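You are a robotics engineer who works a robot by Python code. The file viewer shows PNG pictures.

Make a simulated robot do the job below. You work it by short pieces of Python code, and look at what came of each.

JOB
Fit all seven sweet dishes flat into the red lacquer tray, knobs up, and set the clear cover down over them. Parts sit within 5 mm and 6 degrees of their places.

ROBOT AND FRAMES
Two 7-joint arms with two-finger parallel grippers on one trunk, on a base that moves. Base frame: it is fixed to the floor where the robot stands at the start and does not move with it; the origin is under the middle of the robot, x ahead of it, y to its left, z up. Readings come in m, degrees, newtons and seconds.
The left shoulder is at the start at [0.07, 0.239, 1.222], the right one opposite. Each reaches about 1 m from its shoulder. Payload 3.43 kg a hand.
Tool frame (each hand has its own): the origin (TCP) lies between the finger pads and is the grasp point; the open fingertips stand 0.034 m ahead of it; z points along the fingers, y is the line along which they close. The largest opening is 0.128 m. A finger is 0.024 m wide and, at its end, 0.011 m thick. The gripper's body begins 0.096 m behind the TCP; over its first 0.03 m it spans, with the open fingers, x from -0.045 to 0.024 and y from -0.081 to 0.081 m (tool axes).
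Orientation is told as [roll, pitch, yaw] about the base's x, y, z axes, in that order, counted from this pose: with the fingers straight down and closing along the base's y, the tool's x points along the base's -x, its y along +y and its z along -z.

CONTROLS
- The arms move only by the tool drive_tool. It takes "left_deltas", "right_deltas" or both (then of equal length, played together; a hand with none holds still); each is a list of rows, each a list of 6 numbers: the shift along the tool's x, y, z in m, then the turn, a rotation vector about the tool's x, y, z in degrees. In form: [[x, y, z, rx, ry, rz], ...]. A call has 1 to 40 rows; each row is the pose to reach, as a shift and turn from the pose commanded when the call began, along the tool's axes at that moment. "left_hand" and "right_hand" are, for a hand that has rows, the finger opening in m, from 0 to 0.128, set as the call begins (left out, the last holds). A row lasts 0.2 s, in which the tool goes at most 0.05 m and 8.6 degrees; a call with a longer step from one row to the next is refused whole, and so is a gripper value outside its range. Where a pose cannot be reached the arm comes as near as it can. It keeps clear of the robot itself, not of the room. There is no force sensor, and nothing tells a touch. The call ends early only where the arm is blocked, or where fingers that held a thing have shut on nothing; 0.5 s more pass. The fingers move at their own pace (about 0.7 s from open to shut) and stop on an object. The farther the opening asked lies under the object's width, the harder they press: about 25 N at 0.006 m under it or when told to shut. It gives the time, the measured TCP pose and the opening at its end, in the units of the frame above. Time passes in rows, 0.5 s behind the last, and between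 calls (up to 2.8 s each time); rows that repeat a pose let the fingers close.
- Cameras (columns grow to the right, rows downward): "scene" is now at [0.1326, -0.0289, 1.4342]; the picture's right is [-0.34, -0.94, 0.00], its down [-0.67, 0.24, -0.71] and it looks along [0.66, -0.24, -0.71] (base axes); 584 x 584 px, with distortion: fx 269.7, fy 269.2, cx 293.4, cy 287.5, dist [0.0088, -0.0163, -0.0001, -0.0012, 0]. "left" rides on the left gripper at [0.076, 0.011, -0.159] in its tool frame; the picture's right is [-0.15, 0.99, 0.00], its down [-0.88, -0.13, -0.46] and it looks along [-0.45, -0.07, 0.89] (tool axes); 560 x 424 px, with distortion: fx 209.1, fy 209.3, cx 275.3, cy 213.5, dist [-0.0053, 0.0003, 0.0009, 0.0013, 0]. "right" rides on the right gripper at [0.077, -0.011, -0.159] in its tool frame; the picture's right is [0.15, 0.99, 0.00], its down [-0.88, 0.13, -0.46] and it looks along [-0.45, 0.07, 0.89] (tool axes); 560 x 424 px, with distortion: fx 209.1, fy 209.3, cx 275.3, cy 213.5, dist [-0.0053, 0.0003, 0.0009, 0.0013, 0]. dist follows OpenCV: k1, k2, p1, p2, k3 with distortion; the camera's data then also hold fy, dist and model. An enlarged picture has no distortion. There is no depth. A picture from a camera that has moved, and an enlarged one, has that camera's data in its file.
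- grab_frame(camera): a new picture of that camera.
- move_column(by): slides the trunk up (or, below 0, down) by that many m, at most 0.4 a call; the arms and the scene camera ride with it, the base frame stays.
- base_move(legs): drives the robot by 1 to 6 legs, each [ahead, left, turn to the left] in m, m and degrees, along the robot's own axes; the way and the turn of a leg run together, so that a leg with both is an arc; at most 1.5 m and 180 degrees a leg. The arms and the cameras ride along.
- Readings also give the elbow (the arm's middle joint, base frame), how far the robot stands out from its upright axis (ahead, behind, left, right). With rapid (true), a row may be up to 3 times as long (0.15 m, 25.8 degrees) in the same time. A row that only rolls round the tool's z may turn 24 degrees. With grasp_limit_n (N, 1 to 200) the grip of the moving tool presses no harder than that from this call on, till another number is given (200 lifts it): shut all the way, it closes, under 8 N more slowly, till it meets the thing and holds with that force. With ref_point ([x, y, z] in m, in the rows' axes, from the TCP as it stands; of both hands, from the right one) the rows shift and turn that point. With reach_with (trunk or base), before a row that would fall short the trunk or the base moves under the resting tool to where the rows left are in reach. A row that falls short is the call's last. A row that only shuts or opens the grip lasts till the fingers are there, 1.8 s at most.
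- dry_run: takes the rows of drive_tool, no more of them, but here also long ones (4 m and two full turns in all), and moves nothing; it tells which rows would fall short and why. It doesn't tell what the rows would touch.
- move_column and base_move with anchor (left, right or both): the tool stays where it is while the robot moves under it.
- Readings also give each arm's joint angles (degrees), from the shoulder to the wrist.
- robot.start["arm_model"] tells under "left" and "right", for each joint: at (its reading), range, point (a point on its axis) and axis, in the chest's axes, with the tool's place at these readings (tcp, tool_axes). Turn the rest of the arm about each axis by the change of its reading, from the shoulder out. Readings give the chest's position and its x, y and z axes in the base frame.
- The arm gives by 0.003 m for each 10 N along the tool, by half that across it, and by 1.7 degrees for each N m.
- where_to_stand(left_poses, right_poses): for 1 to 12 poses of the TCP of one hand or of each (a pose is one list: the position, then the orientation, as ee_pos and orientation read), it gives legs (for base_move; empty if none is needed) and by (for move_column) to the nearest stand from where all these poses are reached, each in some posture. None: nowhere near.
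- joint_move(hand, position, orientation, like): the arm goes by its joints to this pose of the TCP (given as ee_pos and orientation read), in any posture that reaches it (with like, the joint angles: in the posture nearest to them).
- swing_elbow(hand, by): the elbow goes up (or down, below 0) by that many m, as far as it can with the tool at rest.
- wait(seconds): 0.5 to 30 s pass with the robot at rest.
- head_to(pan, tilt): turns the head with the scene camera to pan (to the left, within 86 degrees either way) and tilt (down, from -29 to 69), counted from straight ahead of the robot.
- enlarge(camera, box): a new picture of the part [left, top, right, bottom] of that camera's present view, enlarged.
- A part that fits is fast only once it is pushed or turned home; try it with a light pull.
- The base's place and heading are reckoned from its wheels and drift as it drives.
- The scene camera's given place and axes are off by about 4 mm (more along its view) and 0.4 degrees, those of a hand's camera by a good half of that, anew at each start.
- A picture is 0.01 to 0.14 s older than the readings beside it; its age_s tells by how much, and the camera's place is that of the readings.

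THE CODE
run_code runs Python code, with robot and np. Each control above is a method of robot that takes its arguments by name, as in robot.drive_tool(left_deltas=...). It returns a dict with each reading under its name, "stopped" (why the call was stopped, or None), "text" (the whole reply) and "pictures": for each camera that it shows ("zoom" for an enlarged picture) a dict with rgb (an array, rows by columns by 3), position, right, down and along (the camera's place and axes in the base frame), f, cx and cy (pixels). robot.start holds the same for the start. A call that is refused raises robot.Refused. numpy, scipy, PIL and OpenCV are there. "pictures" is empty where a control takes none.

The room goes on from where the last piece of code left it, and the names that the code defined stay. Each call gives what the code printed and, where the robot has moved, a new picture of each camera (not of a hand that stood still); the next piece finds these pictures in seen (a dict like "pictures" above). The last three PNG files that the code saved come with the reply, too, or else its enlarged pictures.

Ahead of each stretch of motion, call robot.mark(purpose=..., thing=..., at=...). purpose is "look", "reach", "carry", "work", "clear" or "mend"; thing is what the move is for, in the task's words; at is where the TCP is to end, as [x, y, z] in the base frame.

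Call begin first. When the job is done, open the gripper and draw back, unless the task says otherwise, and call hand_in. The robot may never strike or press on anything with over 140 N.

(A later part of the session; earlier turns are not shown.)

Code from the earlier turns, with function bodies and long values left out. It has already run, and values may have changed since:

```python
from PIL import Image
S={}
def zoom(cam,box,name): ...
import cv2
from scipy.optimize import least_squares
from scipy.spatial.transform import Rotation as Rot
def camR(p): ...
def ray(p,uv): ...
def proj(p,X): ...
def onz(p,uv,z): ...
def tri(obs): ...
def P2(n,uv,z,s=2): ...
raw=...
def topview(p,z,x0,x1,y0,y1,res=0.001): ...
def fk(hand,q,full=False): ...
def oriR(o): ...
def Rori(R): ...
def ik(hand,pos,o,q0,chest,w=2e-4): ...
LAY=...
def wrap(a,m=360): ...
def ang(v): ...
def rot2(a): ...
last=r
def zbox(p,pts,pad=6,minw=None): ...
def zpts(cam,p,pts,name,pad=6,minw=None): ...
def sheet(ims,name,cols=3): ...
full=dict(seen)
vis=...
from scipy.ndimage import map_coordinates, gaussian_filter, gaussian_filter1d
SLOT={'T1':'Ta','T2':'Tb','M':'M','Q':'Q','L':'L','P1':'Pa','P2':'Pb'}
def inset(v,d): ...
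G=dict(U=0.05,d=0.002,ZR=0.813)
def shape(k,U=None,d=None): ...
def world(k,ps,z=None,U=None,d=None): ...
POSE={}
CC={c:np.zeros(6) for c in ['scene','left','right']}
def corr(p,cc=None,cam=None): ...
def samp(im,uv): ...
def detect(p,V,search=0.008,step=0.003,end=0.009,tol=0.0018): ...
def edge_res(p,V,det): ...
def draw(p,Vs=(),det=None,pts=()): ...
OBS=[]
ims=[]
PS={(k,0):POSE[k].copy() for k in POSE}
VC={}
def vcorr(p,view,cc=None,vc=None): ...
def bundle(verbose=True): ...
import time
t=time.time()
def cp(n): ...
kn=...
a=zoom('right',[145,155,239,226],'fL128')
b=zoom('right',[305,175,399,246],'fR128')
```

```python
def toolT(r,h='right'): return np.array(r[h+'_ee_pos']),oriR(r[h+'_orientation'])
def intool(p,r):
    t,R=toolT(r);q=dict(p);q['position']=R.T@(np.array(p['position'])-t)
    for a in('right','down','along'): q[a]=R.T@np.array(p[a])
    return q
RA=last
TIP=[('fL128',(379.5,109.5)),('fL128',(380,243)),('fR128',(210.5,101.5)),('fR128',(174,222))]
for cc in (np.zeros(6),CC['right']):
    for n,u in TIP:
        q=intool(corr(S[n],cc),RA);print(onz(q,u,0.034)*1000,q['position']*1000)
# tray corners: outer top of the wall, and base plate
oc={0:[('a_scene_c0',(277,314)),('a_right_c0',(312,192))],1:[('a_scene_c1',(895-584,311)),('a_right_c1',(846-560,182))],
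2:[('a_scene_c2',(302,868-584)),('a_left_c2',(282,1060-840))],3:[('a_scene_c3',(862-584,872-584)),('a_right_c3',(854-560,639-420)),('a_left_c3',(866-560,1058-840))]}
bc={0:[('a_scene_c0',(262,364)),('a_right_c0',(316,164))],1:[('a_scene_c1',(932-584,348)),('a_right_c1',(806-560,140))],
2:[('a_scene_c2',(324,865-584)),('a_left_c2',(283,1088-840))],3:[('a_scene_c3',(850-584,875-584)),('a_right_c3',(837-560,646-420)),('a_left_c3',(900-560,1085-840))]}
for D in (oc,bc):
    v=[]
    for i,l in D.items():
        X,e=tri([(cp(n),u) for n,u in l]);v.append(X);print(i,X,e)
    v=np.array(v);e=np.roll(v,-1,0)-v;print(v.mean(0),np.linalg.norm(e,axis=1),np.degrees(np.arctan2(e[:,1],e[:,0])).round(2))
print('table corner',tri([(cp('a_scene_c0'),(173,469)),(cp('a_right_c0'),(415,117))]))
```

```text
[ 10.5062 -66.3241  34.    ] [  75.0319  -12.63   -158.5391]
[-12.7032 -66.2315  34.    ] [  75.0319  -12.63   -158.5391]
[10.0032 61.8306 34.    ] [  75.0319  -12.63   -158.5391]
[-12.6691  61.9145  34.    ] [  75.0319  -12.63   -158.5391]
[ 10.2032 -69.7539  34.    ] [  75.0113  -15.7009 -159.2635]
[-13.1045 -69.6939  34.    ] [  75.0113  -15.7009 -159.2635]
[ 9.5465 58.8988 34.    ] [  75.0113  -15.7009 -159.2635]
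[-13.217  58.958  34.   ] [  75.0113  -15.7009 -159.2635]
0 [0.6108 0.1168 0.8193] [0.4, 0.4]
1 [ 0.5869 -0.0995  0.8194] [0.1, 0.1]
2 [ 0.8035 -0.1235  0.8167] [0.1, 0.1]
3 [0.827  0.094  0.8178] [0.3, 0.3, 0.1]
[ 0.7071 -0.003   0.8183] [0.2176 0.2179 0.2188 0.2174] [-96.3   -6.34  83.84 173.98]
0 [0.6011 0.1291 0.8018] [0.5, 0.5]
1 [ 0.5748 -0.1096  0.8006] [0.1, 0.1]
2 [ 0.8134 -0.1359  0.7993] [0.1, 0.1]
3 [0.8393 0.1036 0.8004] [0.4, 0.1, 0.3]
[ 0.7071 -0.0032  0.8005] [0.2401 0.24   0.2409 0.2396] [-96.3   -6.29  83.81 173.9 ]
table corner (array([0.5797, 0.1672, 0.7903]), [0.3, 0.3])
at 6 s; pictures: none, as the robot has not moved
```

```python
r=robot.grab_frame(camera='right');print(r['text']);print(r.keys())
print({k:v for k,v in r['pictures']['right'].items() if k!='rgb'})
print({k:v for k,v in last['pictures'].get('right',{}).items() if k!='rgb'})
q=intool(robot.start['pictures']['right'],robot.start);print(q['position'],q['right'],q['down'],q['along'])
```

```text
taken
dict_keys(['stopped', 'text', 'taken', 'pictures'])
{'position': array([ 0.6194, -0.3376,  1.3034]), 'right': array([-0.1426,  0.9898,  0.0025]), 'down': array([0.8826, 0.1261, 0.453 ]), 'along': array([ 0.448 ,  0.0668, -0.8916]), 'f': 209.1, 'cx': 275.3, 'cy': 213.5, 'fy': 209.3, 'dist': array([-0.0053,  0.0003,  0.0009,  0.0013,  0.    ]), 'model': 'radial', 'age_s': 0.018}
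{}
[ 0.0766 -0.0138 -0.1594] [ 0.1471  0.9891 -0.0005] [-0.8797  0.1306 -0.4571] [-0.4521  0.0678  0.8894]
at 6 s; pictures: none, as the robot has not moved
```

```python
def knob_local(k):
    v=shape(k,d=0)
    if len(v)==4: return np.zeros(2)
    w=np.array([np.linalg.norm(v[(i+1)%3]-v[(i+2)%3]) for i in range(3)]);return w@v/w.sum()
def knob(k,ps): return ps[:2]+rot2(ps[2])@knob_local(k)
def up(p,c,half,s):
    x0,y0=int(c[0]-half),int(c[1]-half);M=np.array([[s,0,-x0*s],[0,s,-y0*s]],float)
    q=dict(p);q['rgb']=cv2.warpAffine(p['rgb'],M,(int(2*half*s),)*2,flags=cv2.INTER_CUBIC);q['f']=p['f']*s;q['cx']=(p['cx']-x0)*s;q['cy']=(p['cy']-y0)*s;return q
def circ(c,r,z): a=np.linspace(0,2*np.pi,40);return np.c_[c[0]+r*np.cos(a),c[1]+r*np.sin(a),np.full(40,z)]
ims=[]
for n,k in [('a_left_Q','Q'),('a_scene_T2','T2'),('a_right_M','M')]:
    p=cp(n);c=knob(k,PS[k,0]);q=up(p,proj(p,[*c,0.812])[0],70,4)
    ims.append(draw(q,[circ(c,.007,0.8235),circ(c,.007,0.8145),circ(c,.007,0.795)],pts=[[*c,0.8277]]))
    ims.append(q['rgb'])
sheet(ims[::2]+ims[1::2],'knob',3)
chest=np.array(last['chest position']);qnow=np.array(last['right_joint angles'])
c=knob('T1',PS['T1',0]);print(c)
for q0 in ([105,30,-90,103,90,-80,49],[115,50,-115,130,70,-70,49],[130,50,-130,130,70,-70,49]):
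    q,e,el=ik('right',np.array([*c,0.98]),[0,0,30],q0,chest);print(q.round(0),e,el)
    for t in np.linspace(0,1,7):
        p_,R_,pts=fk('right',qnow+(q-qnow)*t,True);print('  ',(p_+chest).round(2),R_[:,2].round(2),(pts[3]+chest).round(2))
```

```text
[ 0.6511 -0.3528]
[  98.   72. -101.  141.   90.  -86.   39.] 0.0036868022777008756 [ 0.5033 -0.6552  1.24  ]
   [ 0.69 -0.32  1.15] [ 0. -0. -1.] [ 0.47 -0.54  1.52]
   [ 0.66 -0.42  1.14] [ 0.07  0.02 -1.  ] [ 0.37 -0.6   1.48]
   [ 0.62 -0.47  1.1 ] [ 0.08  0.11 -0.99] [ 0.31 -0.65  1.4 ]
   [ 0.61 -0.46  1.05] [ 0.06  0.21 -0.98] [ 0.3  -0.68  1.31]
   [ 0.62 -0.42  1.  ] [ 0.01  0.25 -0.97] [ 0.35 -0.69  1.24]
   [ 0.63 -0.37  0.98] [-0.03  0.19 -0.98] [ 0.43 -0.68  1.21]
   [ 0.65 -0.35  0.98] [-0.01  0.   -1.  ] [ 0.5  -0.66  1.24]
[ 114.   70. -120.  141.   90.  -79.   39.] 0.003687274594962149 [ 0.5056 -0.6506  1.2796]
   [ 0.69 -0.32  1.15] [ 0. -0. -1.] [ 0.47 -0.54  1.52]
   [ 0.66 -0.43  1.14] [ 0.08  0.04 -1.  ] [ 0.36 -0.6   1.48]
   [ 0.62 -0.47  1.1 ] [ 0.11  0.16 -0.98] [ 0.29 -0.65  1.39]
   [ 0.61 -0.45  1.04] [ 0.09  0.28 -0.96] [ 0.3  -0.68  1.29]
   [ 0.62 -0.39  0.99] [ 0.03  0.33 -0.94] [ 0.36 -0.69  1.23]
   [ 0.64 -0.35  0.98] [-0.02  0.24 -0.97] [ 0.44 -0.68  1.22]
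   [ 0.65 -0.35  0.98] [-0.01  0.   -1.  ] [ 0.51 -0.65  1.28]
[ 126.   67. -135.  141.   91.  -72.   39.] 0.0036909093647862047 [ 0.5092 -0.6416  1.3176]
   [ 0.69 -0.32  1.15] [ 0. -0. -1.] [ 0.47 -0.54  1.52]
   [ 0.65 -0.43  1.14] [ 0.1   0.06 -0.99] [ 0.35 -0.61  1.47]
   [ 0.62 -0.47  1.09] [ 0.14  0.21 -0.97] [ 0.29 -0.66  1.37]
   [ 0.62 -0.43  1.03] [ 0.11  0.35 -0.93] [ 0.3  -0.68  1.27]
   [ 0.63 -0.37  0.99] [ 0.03  0.4  -0.92] [ 0.37 -0.69  1.22]
   [ 0.64 -0.33  0.97] [-0.03  0.28 -0.96] [ 0.46 -0.67  1.24]
   [ 0.65 -0.35  0.98] [-0.01  0.   -1.  ] [ 0.51 -0.64  1.32]
at 6 s; pictures: knob.png
```

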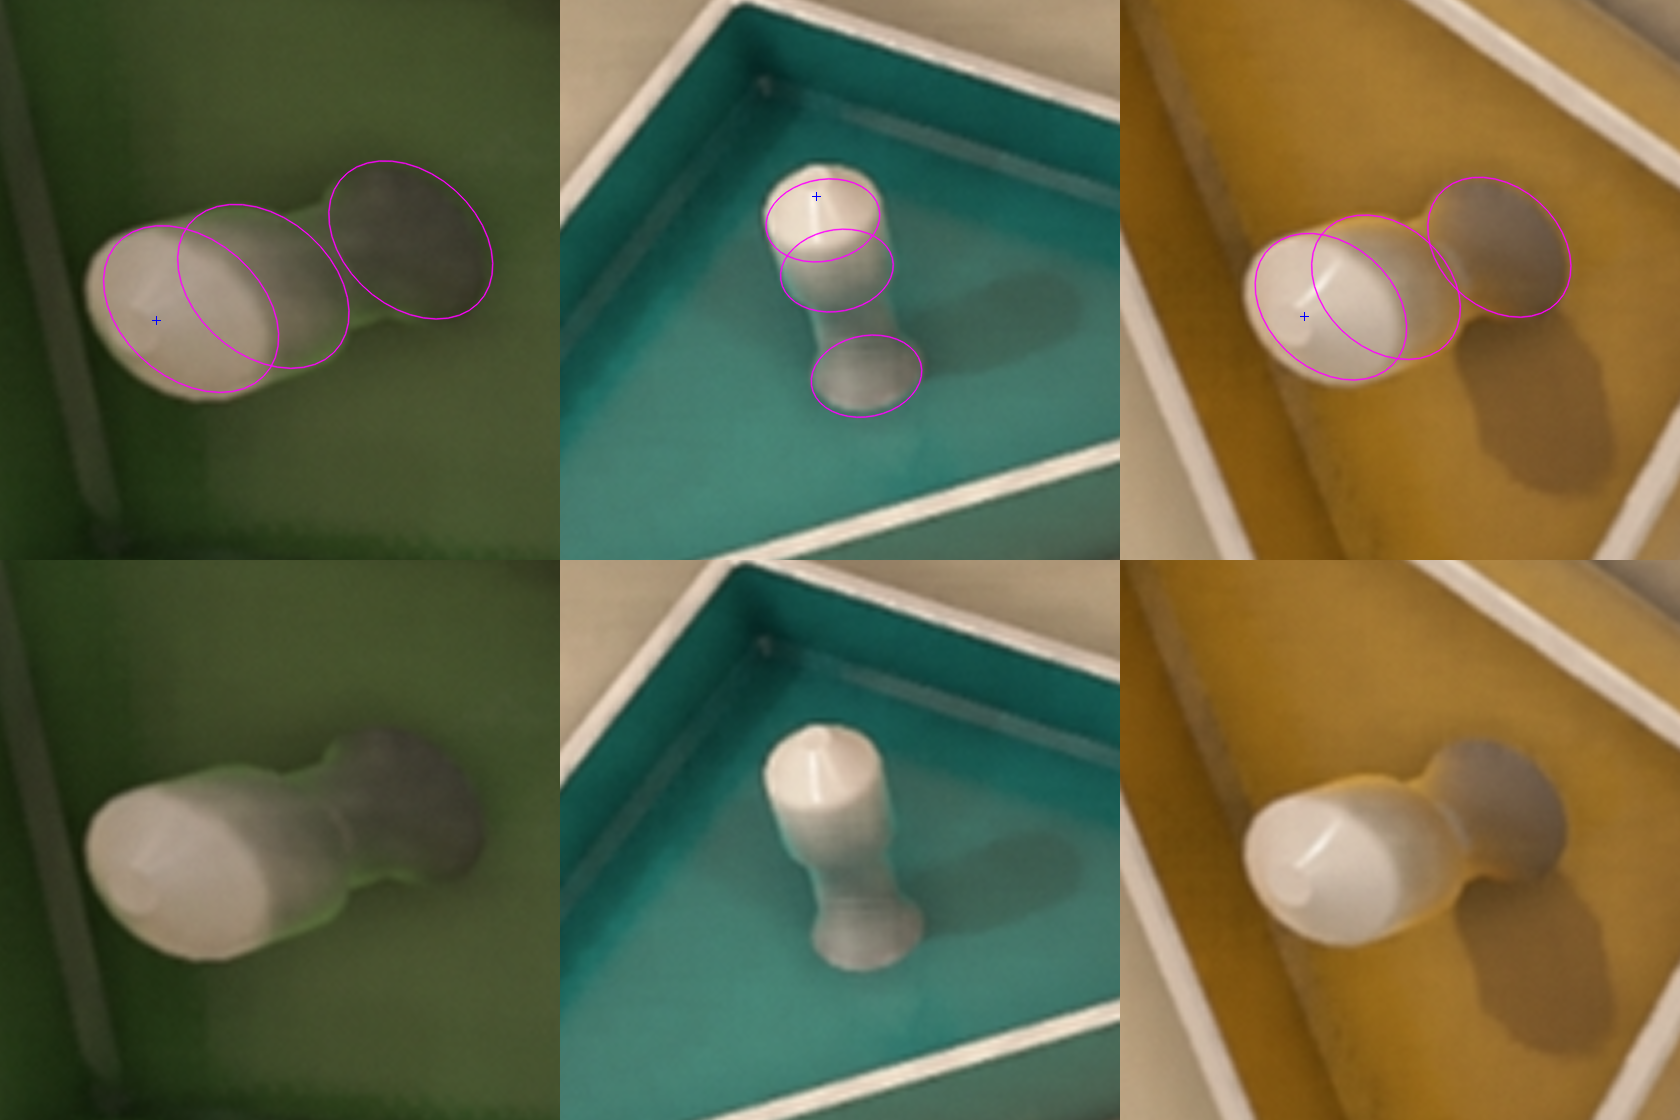

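```python
c=knob('T1',PS['T1',0]);tgt=[float(c[0]),float(c[1]),0.925]
q,e,el=ik('right',np.array(tgt),[0,0,30],[105,50,-110,130,80,-75,49],chest);print(q,e,el)
print(min((fk('right',qnow+(q-qnow)*t)[0]+chest)[2] for t in np.linspace(0,1,30)))
robot.mark(purpose='reach',thing='large teal sweet dish (near)',at=tgt)
last=robot.joint_move(hand='right',position=tgt,orientation=[0,0,30],like=[float(x) for x in q]);print(last['text'])
CMD={'right':(np.array(tgt),oriR([0,0,30]))}
```

```text
[ 101.482    70.19   -117.0671  140.8183   79.9315  -76.8218   40.8465] 2.7827658512220062e-06 [ 0.5137 -0.6507  1.2433]
0.9243480901075728
clock: 12.5
left_ee_pos: [0.8538, 0.0894, 1.0826]
left_orientation: [0.1, 0.0, -0.2]
left_finger_gap: 0.1279
left_joint angles: [91.4, 28.7, -76.3, 102.9, -85.6, 103.7, -105.2]
left_elbow: [0.7341, 0.3987, 1.2401]
right_ee_pos: [0.6509, -0.354, 0.9252]
right_orientation: [0.2, 0.0, 29.7]
right_finger_gap: 0.128
right_joint angles: [98.8, 70.7, -112.8, 141.3, 80.4, -78.4, 41.0]
right_elbow: [0.509, -0.6521, 1.2342]
trunk travel left (down, up): [-0.703, 0.237]
robot x, y, heading: [0.271, -0.0192, -0.2]
stands out: [0.63, 0.299, 0.49, 0.708]
chest position: [0.2752, -0.0186, 1.2209]
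chest axes: [[1.0, -0.003, -0.0037], [0.003, 1.0, 0.001], [0.0037, -0.001, 1.0]]
head pan, tilt: [-20.0, 56.0]
at 13 s; pictures: scene, right
```

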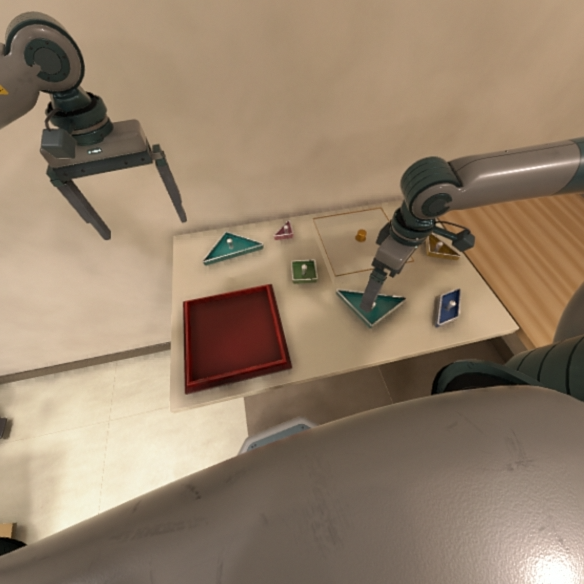

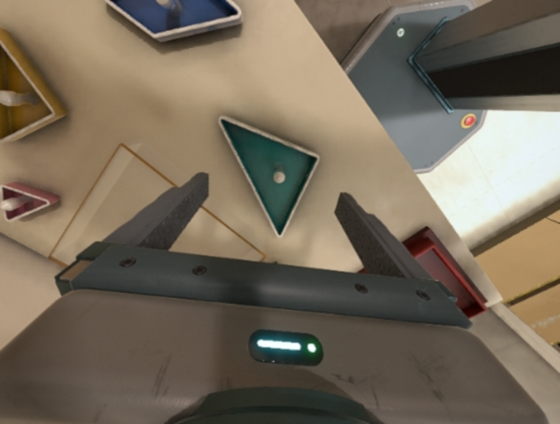

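```python
TYPE={'T1':0,'T2':0,'M':1,'Q':2,'L':3,'P1':4,'P2':4};DD=np.zeros(5)
def bundle(verbose=True,sv=(0.001,0.002)):
    keys=sorted({(o['k'],o['st']) for o in OBS});views=sorted({o['view'] for o in OBS});cams=['scene','left','right']
    x0=np.r_[G['U'],G['d'],G['ZR'],G['dz'],np.concatenate([CC[c] for c in cams]),DD,np.concatenate([PS[k]*[1,1,.001] for k in keys]),np.concatenate([VC.get(v,np.zeros(6)) for v in views])]
    def un(x):
        cc={c:x[4+6*i:10+6*i] for i,c in enumerate(cams)};o=27
        ps={k:x[o+3*i:o+3*i+3]*[1,1,1000] for i,k in enumerate(keys)};o+=3*len(keys)
        return cc,ps,{v:x[o+6*i:o+6*i+6] for i,v in enumerate(views)}
    for o in OBS:
        if 'cd' not in o: o['cd']=condense(o['det'])
    def f(x,sp=False):
        cc,ps,vc=un(x);r=[]
        for o in OBS:
            V=world(o['k'],ps[o['k'],o['st']],x[2]+(x[3] if o['st'] else 0),x[0],x[1]+x[22+TYPE[o['k']]])
            r.append(edge_res(corr(o['p'],cc[o['p']['cam']]+vc[o['view']]),V,o['cd'])*o['cd'][:,3]/0.00015)
        if sp: return r
        for c in cams: r.append(cc[c]/(np.r_[.004,.004,.006,.007,.007,.007]*(1 if c=='scene' else .55)))
        for v in views: r.append(vc[v]/np.repeat(sv,3))
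        r.append([(x[3]-0.008)/0.003]);r.append(x[22:27]/0.0003)
        return np.concatenate(r)
    s=least_squares(f,x0,x_scale=1e-3,loss='soft_l1',f_scale=2,max_nfev=10);x=s.x
    cc,ps,vc=un(x);CC.update(cc);PS.update(ps);VC.update(vc);G.update(U=x[0],d=x[1],ZR=x[2],dz=x[3]);DD[:]=x[22:27]
    sd=np.sqrt(np.diag(np.linalg.inv(s.jac.T@s.jac)))
    if verbose:
        print({k:round(float(v),5) for k,v in G.items()},sd[:4]*1000,DD*1000)
        for i,c in enumerate(cams): print(c,(CC[c][:3]*1000).round(2),np.degrees(CC[c][3:]).round(2),(sd[4+6*i:7+6*i]*1000).round(2))
        for v in views: print(v,(VC[v][:3]*1000).round(2),np.degrees(VC[v][3:]).round(2))
        for i,k in enumerate(keys): print(k,PS[k],(sd[27+3*i:30+3*i]*1000).round(2))
        print('rms mm',np.array([np.sqrt((r**2).mean())*.15 for r in f(x,True) if len(r)]).round(2))
def condense(det):
    cd=[]
    for e in np.unique(det[:,0]):
        q=det[det[:,0]==e][:,1:3]
        if len(q)<5: continue
        for it in range(4):
            m=q.mean(0);vt=np.linalg.svd(q-m)[2];r=(q-m)@vt[1];q=q[np.abs(r)<max(2.0*r.std(),0.3)]
        t=(q-m)@vt[0];cd+=[(e,*(m+vt[0]*(t.mean()+s*t.std())),min(1,len(q)/15)) for s in(-1,1)]
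    return np.array(cd).reshape(-1,4)
READ={}
def observe(tag,cam,ks,search=0.006,add=True):
    p=robot.grab_frame(camera=cam)['pictures'][cam];p['cam']=cam;view=f'{tag}_{cam}';S[view]=p;READ[tag]=(last,CMD['right']);ims=[];out=[]
    for k in ks:
        k,st=k if isinstance(k,tuple) else (k,0)
        V=world(k,PS[k,st],G['ZR']+(G['dz'] if st else 0));z=zpts(cam,corr(p),V,f'{view}_{k}',pad=8);det=detect(corr(z),V,search)
        o=dict(view=view,p=z,k=k,det=det,st=st,cd=condense(det));ims.append(draw(z,det=det))
        if len(o['cd']):
            out.append(o)
            if add: OBS.append(o)
    return ims,out
ims,_=observe('b','right',['T1','L','M','P2'])
i2,_=observe('b','scene',['T2','P1','Q','L','T1'])
sheet(ims,'det',2);bundle()
q=intool(S['b_right'],last);print(q['position'],q['right'],q['down'],q['along'])
Image.fromarray(i2[-1]).save('sc.png')
```

```text
{'U': 0.05086, 'd': 0.00236, 'ZR': 0.81228, 'dz': 0.00701} [0.627  0.3722 3.3488 3.0617] [ 0.1494 -0.0399 -0.0009 -0.0204 -0.0816]
scene [-0.26 -0.01  2.38] [ 0.01 -0.06 -0.05] [2.   1.95 2.76]
left [-0.74  2.07 -1.62] [-0.05 -0.04  0.03] [1.89 1.88 2.34]
right [-3.38 -1.71 -1.11] [-0.02 -0.06  0.07] [2.19 1.76 2.23]
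a_left [ 0.01  0.34 -0.37] [-0.03 -0.03  0.02]
a_right [-0.37  1.46  0.08] [-0.06 -0.01  0.01]
a_scene [0.18 0.05 0.19] [ 0.01 -0.02 -0.03]
b_right [-0.78 -3.12 -0.37] [ 0.05 -0.02  0.05]
b_scene [-0.42  0.01  0.27] [-0.   -0.02 -0.  ]
('L', 0) [  0.5827  -0.5441 -42.2057] [1.91 3.2  0.18]
('M', 0) [ 0.7658 -0.6494 58.2497] [2.13 3.77 0.19]
('P1', 0) [ 0.99   -0.2347 36.255 ] [2.63 2.11 0.2 ]
('P2', 0) [  0.9117  -0.618  -31.7189] [2.53 3.66 0.31]
('Q', 0) [  0.8206  -0.233  -61.0223] [1.96 1.97 0.2 ]
('T1', 0) [ 0.6583 -0.3565 61.577 ] [1.72 2.35 0.16]
('T2', 0) [ 0.981  -0.0601  1.9735] [2.62 1.89 0.16]
rms mm [0.16 0.12 0.09 0.22 0.05 0.1  0.06 0.14 0.09 0.09 0.1  0.09 0.08 0.12
 0.07 0.09 0.07 0.18 0.33 0.21 0.29 0.31 0.47 0.54 0.51 0.41]
[ 0.0738 -0.0111 -0.1588] [ 0.1488  0.9888 -0.0011] [-0.8801  0.132  -0.456 ] [-0.4509  0.0689  0.8899]
at 13 s; pictures: det.png, sc.png
```

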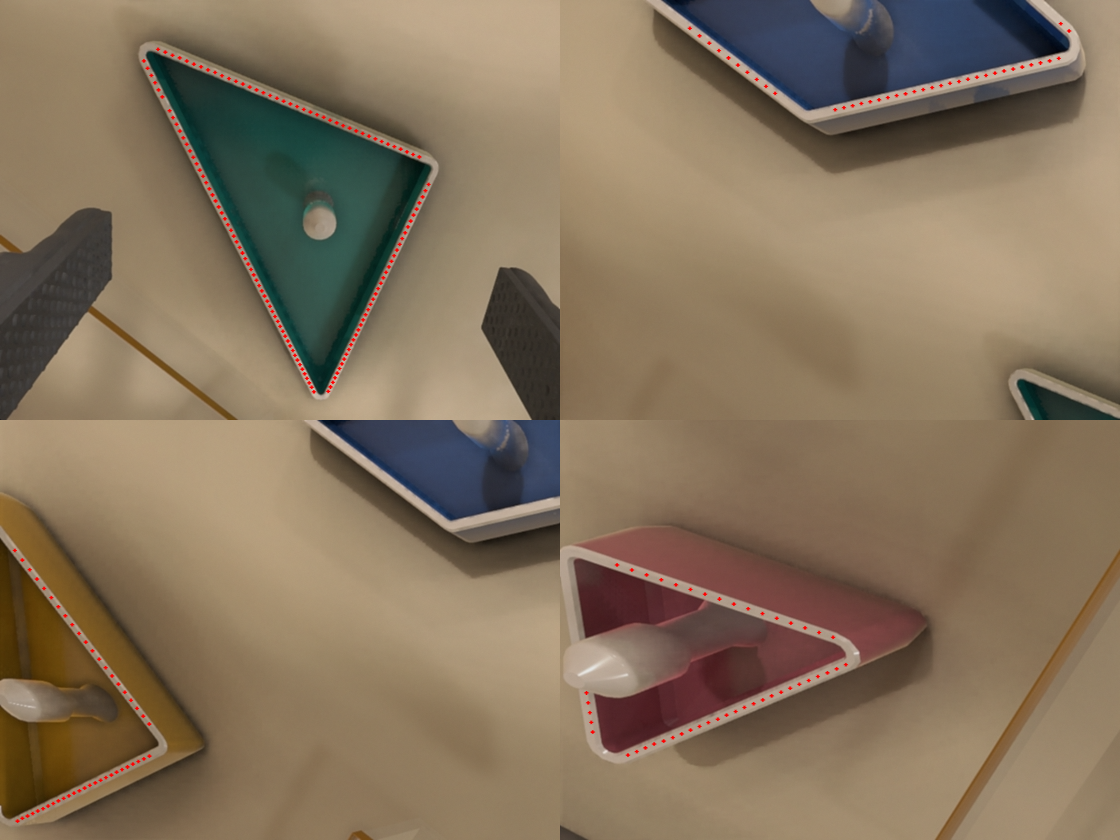

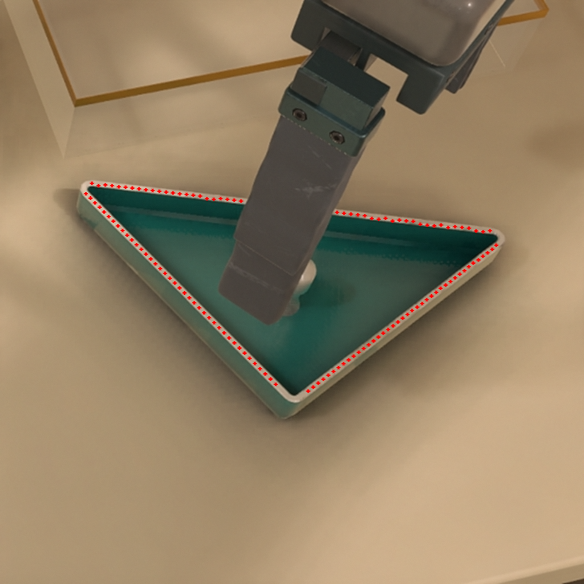

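```python
pl=robot.grab_frame(camera='left')['pictures']['left'];print(pl['position'],S['a_left']['position'],S['b_scene']['position'],S['a_scene']['position'])
print(intool(pl,last)['position'] if 0 else '')
def intool2(p,r,h):
    t,R=toolT(r,h);return R.T@(np.array(p['position'])-t),R.T@camR(p)
MOUNT={}
for h,l in dict(right=[(S['right0'],robot.start),(S['a_right'],RA),(S['b_right'],last)],left=[(S['left0'],robot.start),(S['a_left'],RA),(pl,last)]).items():
    m=[intool2(p,r,h) for p,r in l];print(h,[x[0] for x in m])
    MOUNT[h]=(np.array([0.077,-0.011 if h=='right' else 0.011,-0.159]),Rot.from_matrix([x[1] for x in m]).mean().as_matrix())
def attach(p,r=None,T=None):
    h=p['cam']
    if h=='scene': return p
    t,R=T if T is not None else toolT(r,h);p.setdefault('given',(p['position'],camR(p)))
    p['position']=t+R@MOUNT[h][0];p['right'],p['down'],p['along']=(R@MOUNT[h][1]).T;return p
def toolcam(p): return attach(dict(p),T=(np.zeros(3),np.eye(3)))
for n,p in S.items():
    if n.startswith(('a_','b_')):
        p['cam']=n.split('_')[1];attach(p,RA if n[0]=='a' else last)
for n in('fL128','fR128'): S[n]['cam']='right'
TIPOBS=[(toolcam(S[n]),u,sx,sy*0.064) for (n,u),sx,sy in zip(TIP,(1,-1,1,-1),(-1,-1,1,1))]
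for q,u,_,_ in TIPOBS: print(onz(q,u,0.034)*1000)
def gn(f,x0,it=6,h=1e-6,c=2.0):
    x=np.array(x0,float)
    for _ in range(it):
        r=f(x);J=np.array([(f(x+h*e)-r)/h for e in np.eye(len(x))]).T
        dx=np.zeros(len(x));w=np.ones(len(r))
        for __ in range(8):
            H=J.T@(J*w[:,None]);dx=-np.linalg.solve(H+1e-6*np.eye(len(x)),J.T@(w*r));w=1/np.sqrt(1+((r+J@dx)/c)**2)
        x+=dx
        if np.abs(dx).max()<2e-5: break
    return x,np.sqrt(np.abs(np.diag(np.linalg.inv(H+1e-6*np.eye(len(x))))))
def bundle(verbose=True):
    keys=sorted({(o['k'],o['st']) for o in OBS});views=sorted({o['view'] for o in OBS});cams=['scene','left','right'];k3=np.array([1,1,np.pi/180])
    x0=np.r_[G['U'],G['d'],G['ZR'],G['dz'],np.concatenate([CC[c] for c in cams]),DD,np.concatenate([PS[k]*k3 for k in keys]),np.concatenate([VC.get(v,np.zeros(6)) for v in views])]
    def un(x):
        cc={c:x[4+6*i:10+6*i] for i,c in enumerate(cams)};o=27
        ps={k:x[o+3*i:o+3*i+3]/k3 for i,k in enumerate(keys)};o+=3*len(keys)
        return cc,ps,{v:x[o+6*i:o+6*i+6] for i,v in enumerate(views)}
    def f(x,sp=False):
        cc,ps,vc=un(x);r=[]
        for o in OBS:
            V=world(o['k'],ps[o['k'],o['st']],x[2]+(x[3] if o['st'] else 0),x[0],x[1]+x[22+TYPE[o['k']]])
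            r.append(edge_res(corr(o['p'],cc[o['p']['cam']]+vc[o['view']]),V,o['cd'])*o['cd'][:,3]/0.00012)
        r.append(np.concatenate([(onz(corr(q,cc['right']),u,0.034)[:2]-[sx*0.0115,y])/0.0003 for q,u,sx,y in TIPOBS]))
        if sp: return r
        for c in cams: r.append(cc[c]/(np.r_[.004,.004,.006,.007,.007,.007]*(1 if c=='scene' else .55)))
        for v in views: r.append(vc[v]/np.repeat((0.0015,0.002) if 'scene' in v else (0.0006,0.002),3))
        r.append([(x[3]-0.008)/0.003]);r.append(x[22:27]/0.0003)
        return np.concatenate(r)
    x,sd=gn(f,x0,4)
    cc,ps,vc=un(x);CC.update(cc);PS.update(ps);VC.update(vc);G.update(U=x[0],d=x[1],ZR=x[2],dz=x[3]);DD[:]=x[22:27]
    if verbose:
        print({k:round(float(v),5) for k,v in G.items()},(sd[:4]*1000).round(2),(DD*1000).round(2))
        for i,c in enumerate(cams): print(c,(CC[c][:3]*1000).round(2),np.degrees(CC[c][3:]).round(2),(sd[4+6*i:7+6*i]*1000).round(2))
        for v in views: print(v,(VC[v][:3]*1000).round(2),np.degrees(VC[v][3:]).round(2))
        for i,k in enumerate(keys): print(k,PS[k],(sd[27+3*i:29+3*i]*1000).round(2))
        print('rms mm',np.array([np.sqrt((r**2).mean())*.12 for r in f(x,True) if len(r)]).round(2))
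bundle()
def tool_from_view(view):
    """tool pose in the fitted world, as the hand camera's view tells"""
    p=S[view];q=vcorr(p,view);m=corr(toolcam(p));R=camR(q)@camR(m).T;return q['position']-R@m['position'],R
t,R=tool_from_view('b_right');print(t,Rori(R),knob('T1',PS['T1',0]))
```

```text
[0.7764 0.1004 1.2409] [0.7785 0.1008 1.2401] [ 0.3934 -0.045   1.4181] [ 0.3943 -0.0446  1.4192]

right [array([ 0.0766, -0.0138, -0.1594]), array([ 0.075 , -0.0126, -0.1585]), array([ 0.0738, -0.0111, -0.1588])]
left [array([ 0.0772,  0.011 , -0.1587]), array([ 0.0752,  0.0116, -0.1579]), array([ 0.0774,  0.011 , -0.1583])]
[ 12.0614 -64.8166  34.    ]
[-11.2176 -64.6706  34.    ]
[11.8988 63.6595 34.    ]
[-10.831   63.8035  34.    ]
{'U': 0.05019, 'd': 0.00223, 'ZR': 0.81573, 'dz': 0.008} [0.42 0.28 1.29 3.  ] [ 0.08 -0.02 -0.03 -0.   -0.03]
scene [-0.79  1.55  3.66] [-0.02 -0.27 -0.17] [1.46 1.29 1.59]
left [ 0.99  0.76 -2.29] [0.11 0.05 0.05] [1.52 1.16 1.05]
right [-0.06  0.3   1.06] [-0.03  0.11  0.06] [0.38 0.35 0.47]
a_left [ 0.07  0.06 -0.07] [0.03 0.01 0.01]
a_right [-0.7  -0.22 -0.05] [ 0.   -0.01  0.07]
a_scene [-0.06  0.26  0.18] [ 0.01 -0.01 -0.  ]
b_right [0.39 0.39 0.18] [-0.03  0.   -0.07]
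b_scene [-0.05 -0.05  0.04] [-0.01 -0.01 -0.01]
('L', 0) [  0.5822  -0.5361 -41.9859] [0.69 0.85]
('M', 0) [ 0.7634 -0.6396 58.4378] [0.94 1.13]
('P1', 0) [ 0.9846 -0.2287 36.4006] [1.27 0.9 ]
('P2', 0) [  0.9075  -0.608  -31.3728] [1.2  1.14]
('Q', 0) [  0.8169  -0.2276 -60.8714] [0.84 0.72]
('T1', 0) [ 0.6565 -0.3506 61.7835] [0.57 0.57]
('T2', 0) [ 0.9755 -0.0557  2.1024] [1.33 1.18]
rms mm [0.06 0.08 0.04 0.07 0.06 0.06 0.05 0.06 0.01 0.06 0.04 0.05 0.06 0.03
 0.04 0.07 0.04 0.05 0.07 0.06 0.04 0.03 0.04 0.04 0.04 0.06 0.04]
[ 0.6511 -0.3534  0.9253] [ 0.1758 -0.0329 29.7589] [ 0.6493 -0.3467]
at 13 s; pictures: none, as the robot has not moved
```

```python
from scipy.spatial.transform import Slerp
CMD['left']=(np.array(last['left_ee_pos']),oriR([0,0,-0.17]))
def rows_for(h,poses):
    t0,R0_=CMD[h];return [[*map(float,R0_.T@(t-t0)),*map(float,Rot.from_matrix(R0_.T@R).as_rotvec(degrees=True))] for t,R in poses]
def play(right=None,left=None,gap=None,**kw):
    global last
    a=dict(kw)
    if right is not None: a['right_deltas']=rows_for('right',right)
    if left is not None: a['left_deltas']=rows_for('left',left)
    if gap is not None: a['right_hand']=gap
    last=robot.drive_tool(**a)
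    if right is not None: CMD['right']=right[-1]
    if left is not None: CMD['left']=left[-1]
    t,R=CMD['right'];print('t',last['clock'],'stopped',last['stopped'],'cmd',t,Rori(R).round(2),'read',last['right_ee_pos'],last['right_orientation'],'gap',last['right_finger_gap'],'q',last['right_joint angles'],'chest',last['chest position'])
    if last['stopped']: print(last['text']);raise RuntimeError('stopped')
    return last
def ease(n): s=np.arange(1,n+1)/n;return s*s*(3-2*s)
def line(h,T,n,lead=1.0):
    """straight move; the sideways part and the turn are done within the first `lead` of the way"""
    t0,Ra=CMD[h];t1,Rb=T;sl=Slerp([0,1],Rot.from_matrix([Ra,Rb]));out=[]
    for s in ease(n):
        u=min(1,s/lead);out.append((t0+(t1-t0)*[u,u,s],sl(u).as_matrix()))
    return out
def cmd_for(want,meas):
    """command that brings the tool to `want`, given that it measures `meas` under the present command"""
    tc,Rc=CMD['right'];return want[0]+tc-meas[0],Rc@meas[1].T@want[1]
ZG=lambda:G['ZR']+0.003+0.034
want=(np.r_[knob('T1',PS['T1',0]),ZG()],oriR([0,0,30]))
T=cmd_for(want,tool_from_view('b_right'))
robot.mark(purpose='reach',thing='large teal sweet dish (near)',at=[float(x) for x in T[0]])
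play(right=line('right',T,9,0.6),left=line('left',(np.array([0.80,0.35,1.082]),CMD['left'][1]),9),gap=0.032)
print(last['left_ee_pos'])
```

```text
t 15.6 stopped None cmd [ 0.6494 -0.3462  0.8525] [-0.18  0.03 30.24] read [0.6481, -0.3454, 0.8534] [-0.1, 0.0, 30.1] gap 0.0316 q [88.8, 67.3, -116.4, 138.4, 68.1, -72.5, 44.4] chest [0.2747, -0.0192, 1.2208]
[0.7991, 0.3502, 1.083]
at 16 s; pictures: scene, right, left
```

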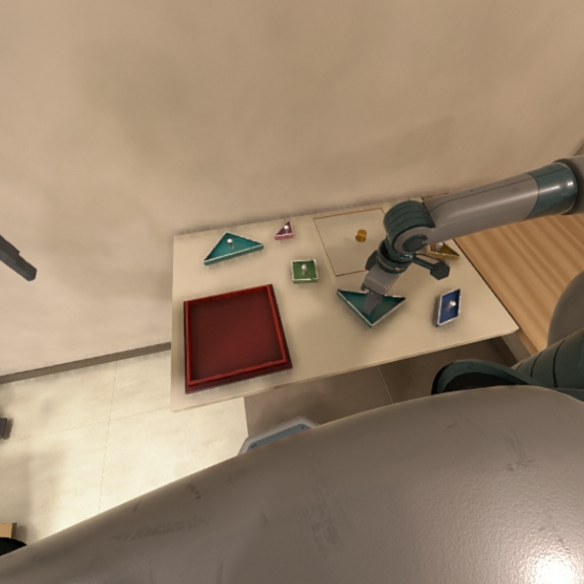

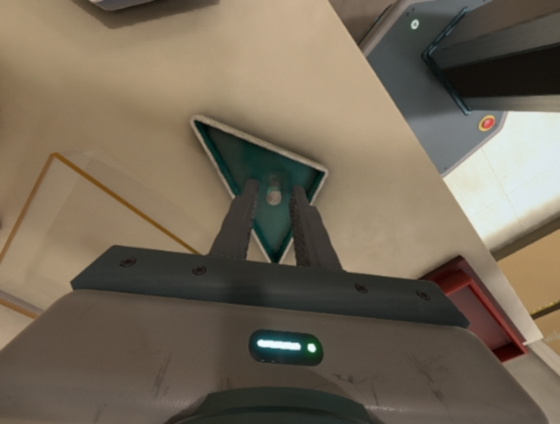

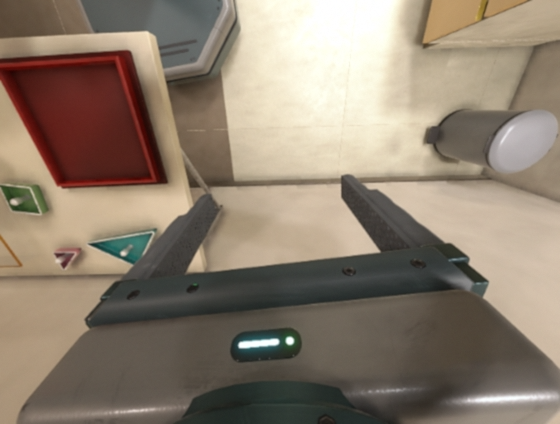

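```python
def grab(tag,cam):
    p=robot.grab_frame(camera=cam)['pictures'][cam];p['cam']=cam;attach(p,last);S[f'{tag}_{cam}']=p;READ[tag]=(last,CMD['right']);return p
def zp(tag,cam,pts,name,pad=8,minw=None):
    return attach(zpts(cam,corr(S[f'{tag}_{cam}']),pts,f'{tag}_{cam}_{name}',pad,minw),last)
def observe(tag,cam,ks,search=0.005,add=True):
    p=grab(tag,cam);view=f'{tag}_{cam}';ims=[];out=[]
    for k in ks:
        k,st=k if isinstance(k,tuple) else (k,0)
        V=world(k,PS[k,st],G['ZR']+(G['dz'] if st else 0));z=zp(tag,cam,V,k);det=detect(corr(z),V,search)
        o=dict(view=view,p=z,k=k,det=det,st=st,cd=condense(det));ims.append(draw(z,det=det))
        if len(o['cd']):
            out.append(o)
            if add: OBS.append(o)
    return ims,out
i1,_=observe('c','right',['T1']);i2,_=observe('c','left',['T2','P1','Q'])
z=zp('c','right',[np.r_[knob('T1',PS['T1',0]),0.82]],'tips');zt=zp('c','left',raw['base'],'tray')
bundle()
t,R=tool_from_view('c_right');print(t,Rori(R),R.T@(np.r_[knob('T1',PS['T1',0]),G['ZR']]-t))
sheet([i1[0],z['rgb'],zt['rgb'],i2[2]],'det',2)
```

```text
{'U': 0.05001, 'd': 0.00222, 'ZR': 0.81712, 'dz': 0.008} [0.41 0.28 0.85 3.  ] [ 0.08 -0.02 -0.03 -0.01 -0.02]
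scene [-0.43  1.19  4.35] [-0.03 -0.26 -0.15] [1.35 1.22 1.41]
left [ 0.09  0.45 -2.58] [0.15 0.05 0.05] [1.33 1.07 0.95]
right [0.   0.33 1.06] [-0.02  0.09  0.07] [0.37 0.33 0.47]
a_left [-0.12  0.02  0.07] [ 0.   -0.01  0.04]
a_right [-0.58 -0.47 -0.07] [0.02 0.02 0.1 ]
a_scene [-0.03  0.24  0.2 ] [ 0.01 -0.01 -0.  ]
b_right [ 0.91  0.61 -0.26] [-0.04  0.02 -0.05]
b_scene [-0.03 -0.07  0.06] [-0.01 -0.01 -0.01]
c_left [ 0.13  0.02 -0.15] [ 0.04  0.02 -0.02]
c_right [-0.55  0.04  0.48] [-0.   -0.06 -0.03]
('L', 0) [  0.5817  -0.5351 -42.0041] [0.59 0.64]
('M', 0) [ 0.7624 -0.6383 58.4245] [0.77 0.82]
('P1', 0) [ 0.983  -0.2289 36.3083] [0.91 0.76]
('P2', 0) [  0.9059  -0.6069 -31.3915] [0.92 0.87]
('Q', 0) [  0.8158  -0.2277 -60.8967] [0.65 0.59]
('T1', 0) [ 0.6559 -0.3502 61.7608] [0.49 0.47]
('T2', 0) [ 0.974  -0.0564  2.0628] [0.97 0.91]
rms mm [0.06 0.08 0.05 0.07 0.05 0.07 0.05 0.06 0.02 0.06 0.04 0.04 0.06 0.03
 0.03 0.07 0.03 0.05 0.07 0.06 0.04 0.03 0.04 0.05 0.04 0.06 0.02 0.05
 0.09 0.09 0.04]
[ 0.6488 -0.3458  0.853 ] [-0.1656 -0.0125 30.1008] [ 0.0003 -0.0004  0.0359]
at 16 s; pictures: det.png
```

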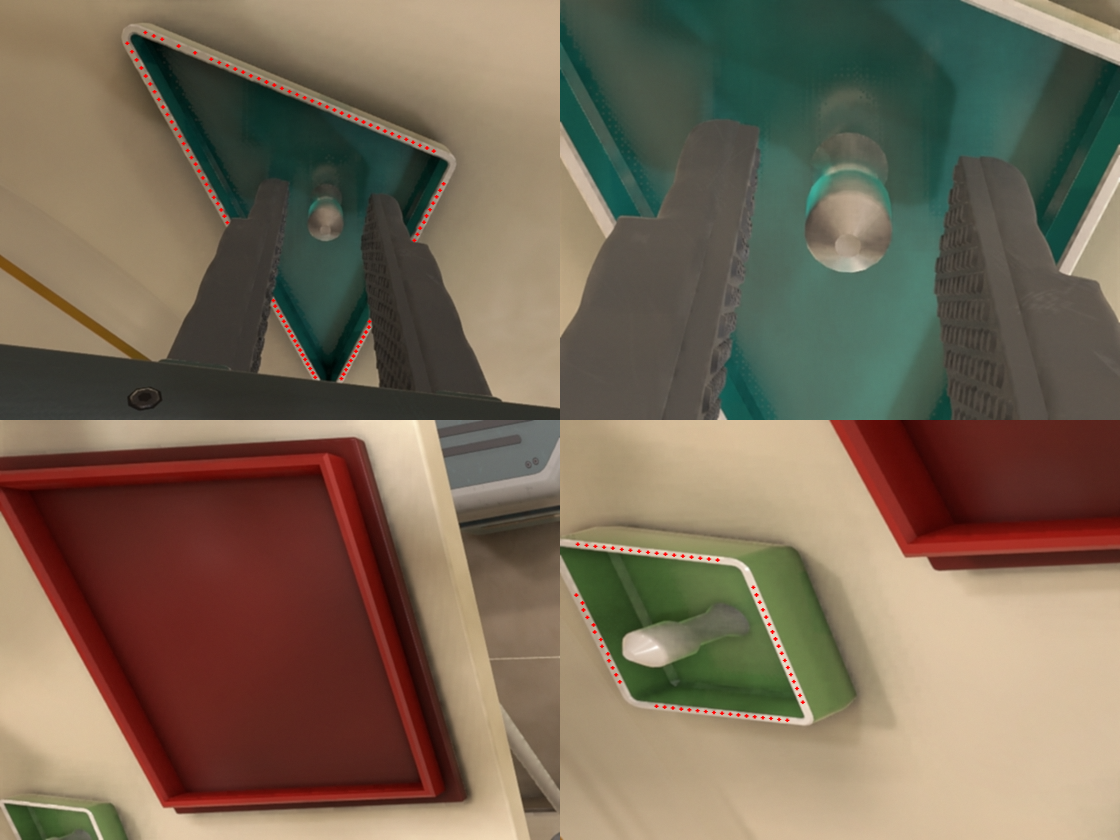

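```python
for i,X in enumerate(raw['tray_in']): zp('c','left',[X],f'c{i}')
cor={}
for nm,D in (('o',oc),('b',bc)):
    v=[]
    for i,l in D.items():
        X,e=tri([(cp(n),u) for n,u in l]);v.append(X);print(i,X,e)
    v=np.array(v);cor[nm]=v;e=np.roll(v,-1,0)-v;print(v.mean(0),np.linalg.norm(e,axis=1),np.degrees(np.arctan2(e[:,1],e[:,0])).round(2))
e=np.roll(v,-1,0)-v
TR=np.r_[(cor['o'].mean(0)+cor['b'].mean(0))[:2]/2,wrap(np.degrees(np.arctan2(e[:,1],e[:,0])),90).mean()]
def sq(h,z,tr=None):
    tr=TR if tr is None else tr
    return np.c_[np.array([[-1,1],[-1,-1],[1,-1],[1,1]])*h@rot2(tr[2]).T+tr[:2],np.full(4,z)]
def boost(im): return np.clip(255*(im/255.)**0.6*1.15,0,255).astype(np.uint8)
sheet([boost(cv2.resize(S[f'c_left_c{i}']['rgb'],None,fx=1.5,fy=1.5,interpolation=cv2.INTER_CUBIC)) for i in range(4)],'tc1',2)
```

```text
0 [0.6077 0.117  0.8258] [0.4, 0.4]
1 [ 0.5847 -0.0963  0.8252] [0.1, 0.1]
2 [ 0.7987 -0.1195  0.8221] [0.1, 0.1]
3 [0.8213 0.0954 0.8238] [0.4, 0.3, 0.2]
[ 0.7031 -0.0009  0.8242] [0.2146 0.2153 0.2161 0.2147] [-96.13  -6.19  84.   174.23]
0 [0.598  0.1291 0.8086] [0.4, 0.4]
1 [ 0.5728 -0.1063  0.8067] [0.1, 0.1]
2 [ 0.8084 -0.1317  0.805 ] [0.2, 0.2]
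3 [0.8334 0.1049 0.8067] [0.5, 0.3, 0.4]
[ 0.7032 -0.001   0.8068] [0.2368 0.2371 0.2379 0.2367] [-96.13  -6.14  83.97 174.13]
at 16 s; pictures: tc1.png
```

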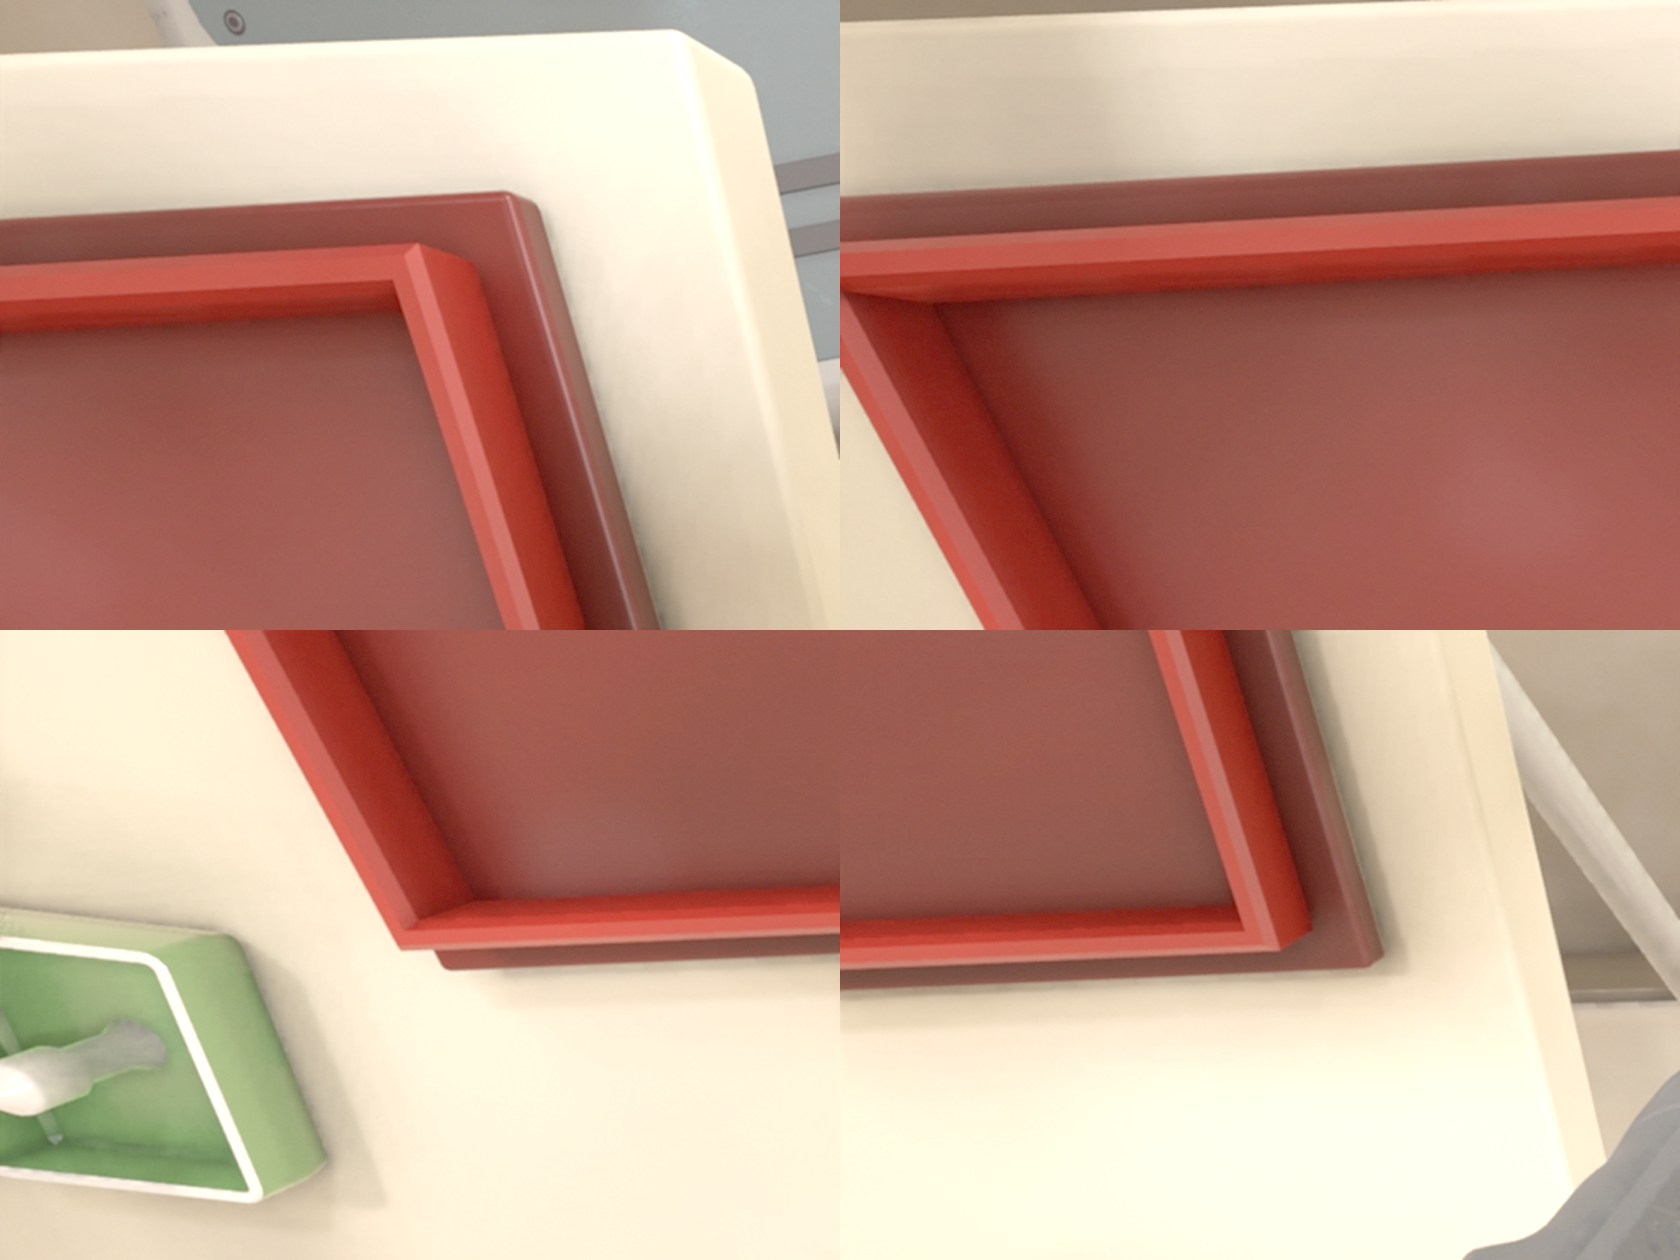

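```python
f15=lambda u:(np.array(u)+.5)/1.5-.5
PT=[('o',i,n,u) for i,l in oc.items() for n,u in l]+[('b',i,n,u) for i,l in bc.items() for n,u in l]
PT+=[(t,i,f'c_left_c{i}',f15(u)) for t,i,u in [('o',0,(418,243)),('ob',0,(473,263)),('b',0,(511,192)),('f',1,(96,303)),('i',1,(8,293)),('o',2,(402,320)),('i',2,(419,291)),('f',2,(475,271)),('b',2,(445,340)),('o',3,(439,320)),('ob',3,(471,299)),('b',3,(530,337)),('bb',3,(544,327))]]
def f(x):
    tr=np.r_[x[:2],np.degrees(x[2])];m=dict(o=(x[3],x[4]),b=(x[5],x[6]),ob=(x[3],x[6]),i=(x[7],x[8]),f=(x[7],x[9]),bb=(x[5],x[10]))
    return np.concatenate([proj(cp(n),sq(*m[t],tr)[i])[0]-u for t,i,n,u in PT])
x,sd=gn(f,np.r_[TR[:2],np.radians(TR[2]),.1075,.824,.1185,.807,.1015,.82,.807,.80]);print(x,sd*1000,np.abs(f(x)).max())
TR=np.r_[x[:2],np.degrees(x[2])];TM=dict(ho=x[3],zo=x[4],hb=x[5],zb=x[6],hi=x[7],zi=x[8],zf=x[9]);print(TR,TM)
print('table',tri([(cp('a_scene_c0'),(173,469)),(cp('a_right_c0'),(415,117)),(cp('c_left_c0'),f15((678,30)))]))
Vq=lambda z,d:world('Q',PS['Q',0],z,d=d)
sheet([draw(cp('c_left_Q'),[Vq(0.799,0.0007),Vq(0.8178,0.0007)]),draw(cp('c_left_tray'),[sq(TM['ho'],TM['zo']),sq(TM['hi'],TM['zf'])]),draw(cp('b_right_P2'),[world('P2',PS['P2',0],0.799,d=.0007)]),draw(cp('b_right_L'),[world('L',PS['L',0],0.799,d=.0007)])],'det',2)
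```

```text
[ 0.703  -0.0005 -0.1056  0.1076  0.8241  0.1185  0.8072  0.1006  0.8223
  0.8075  0.7995] [0.0621 0.0822 0.4081 0.0755 0.1826 0.0814 0.1794 0.1876 0.3323 0.3461
 0.6971] 3.8442625985271093
[ 0.703  -0.0005 -6.0477] {'ho': np.float64(0.10761224821610411), 'zo': np.float64(0.8240798439939772), 'hb': np.float64(0.11846184902389416), 'zb': np.float64(0.8072141602086805), 'hi': np.float64(0.1006354006681474), 'zi': np.float64(0.8222796334744102), 'zf': np.float64(0.8074862180359738)}
table (array([0.5766, 0.1671, 0.797 ]), [0.6, 0.1, 0.5])
at 16 s; pictures: det.png
```

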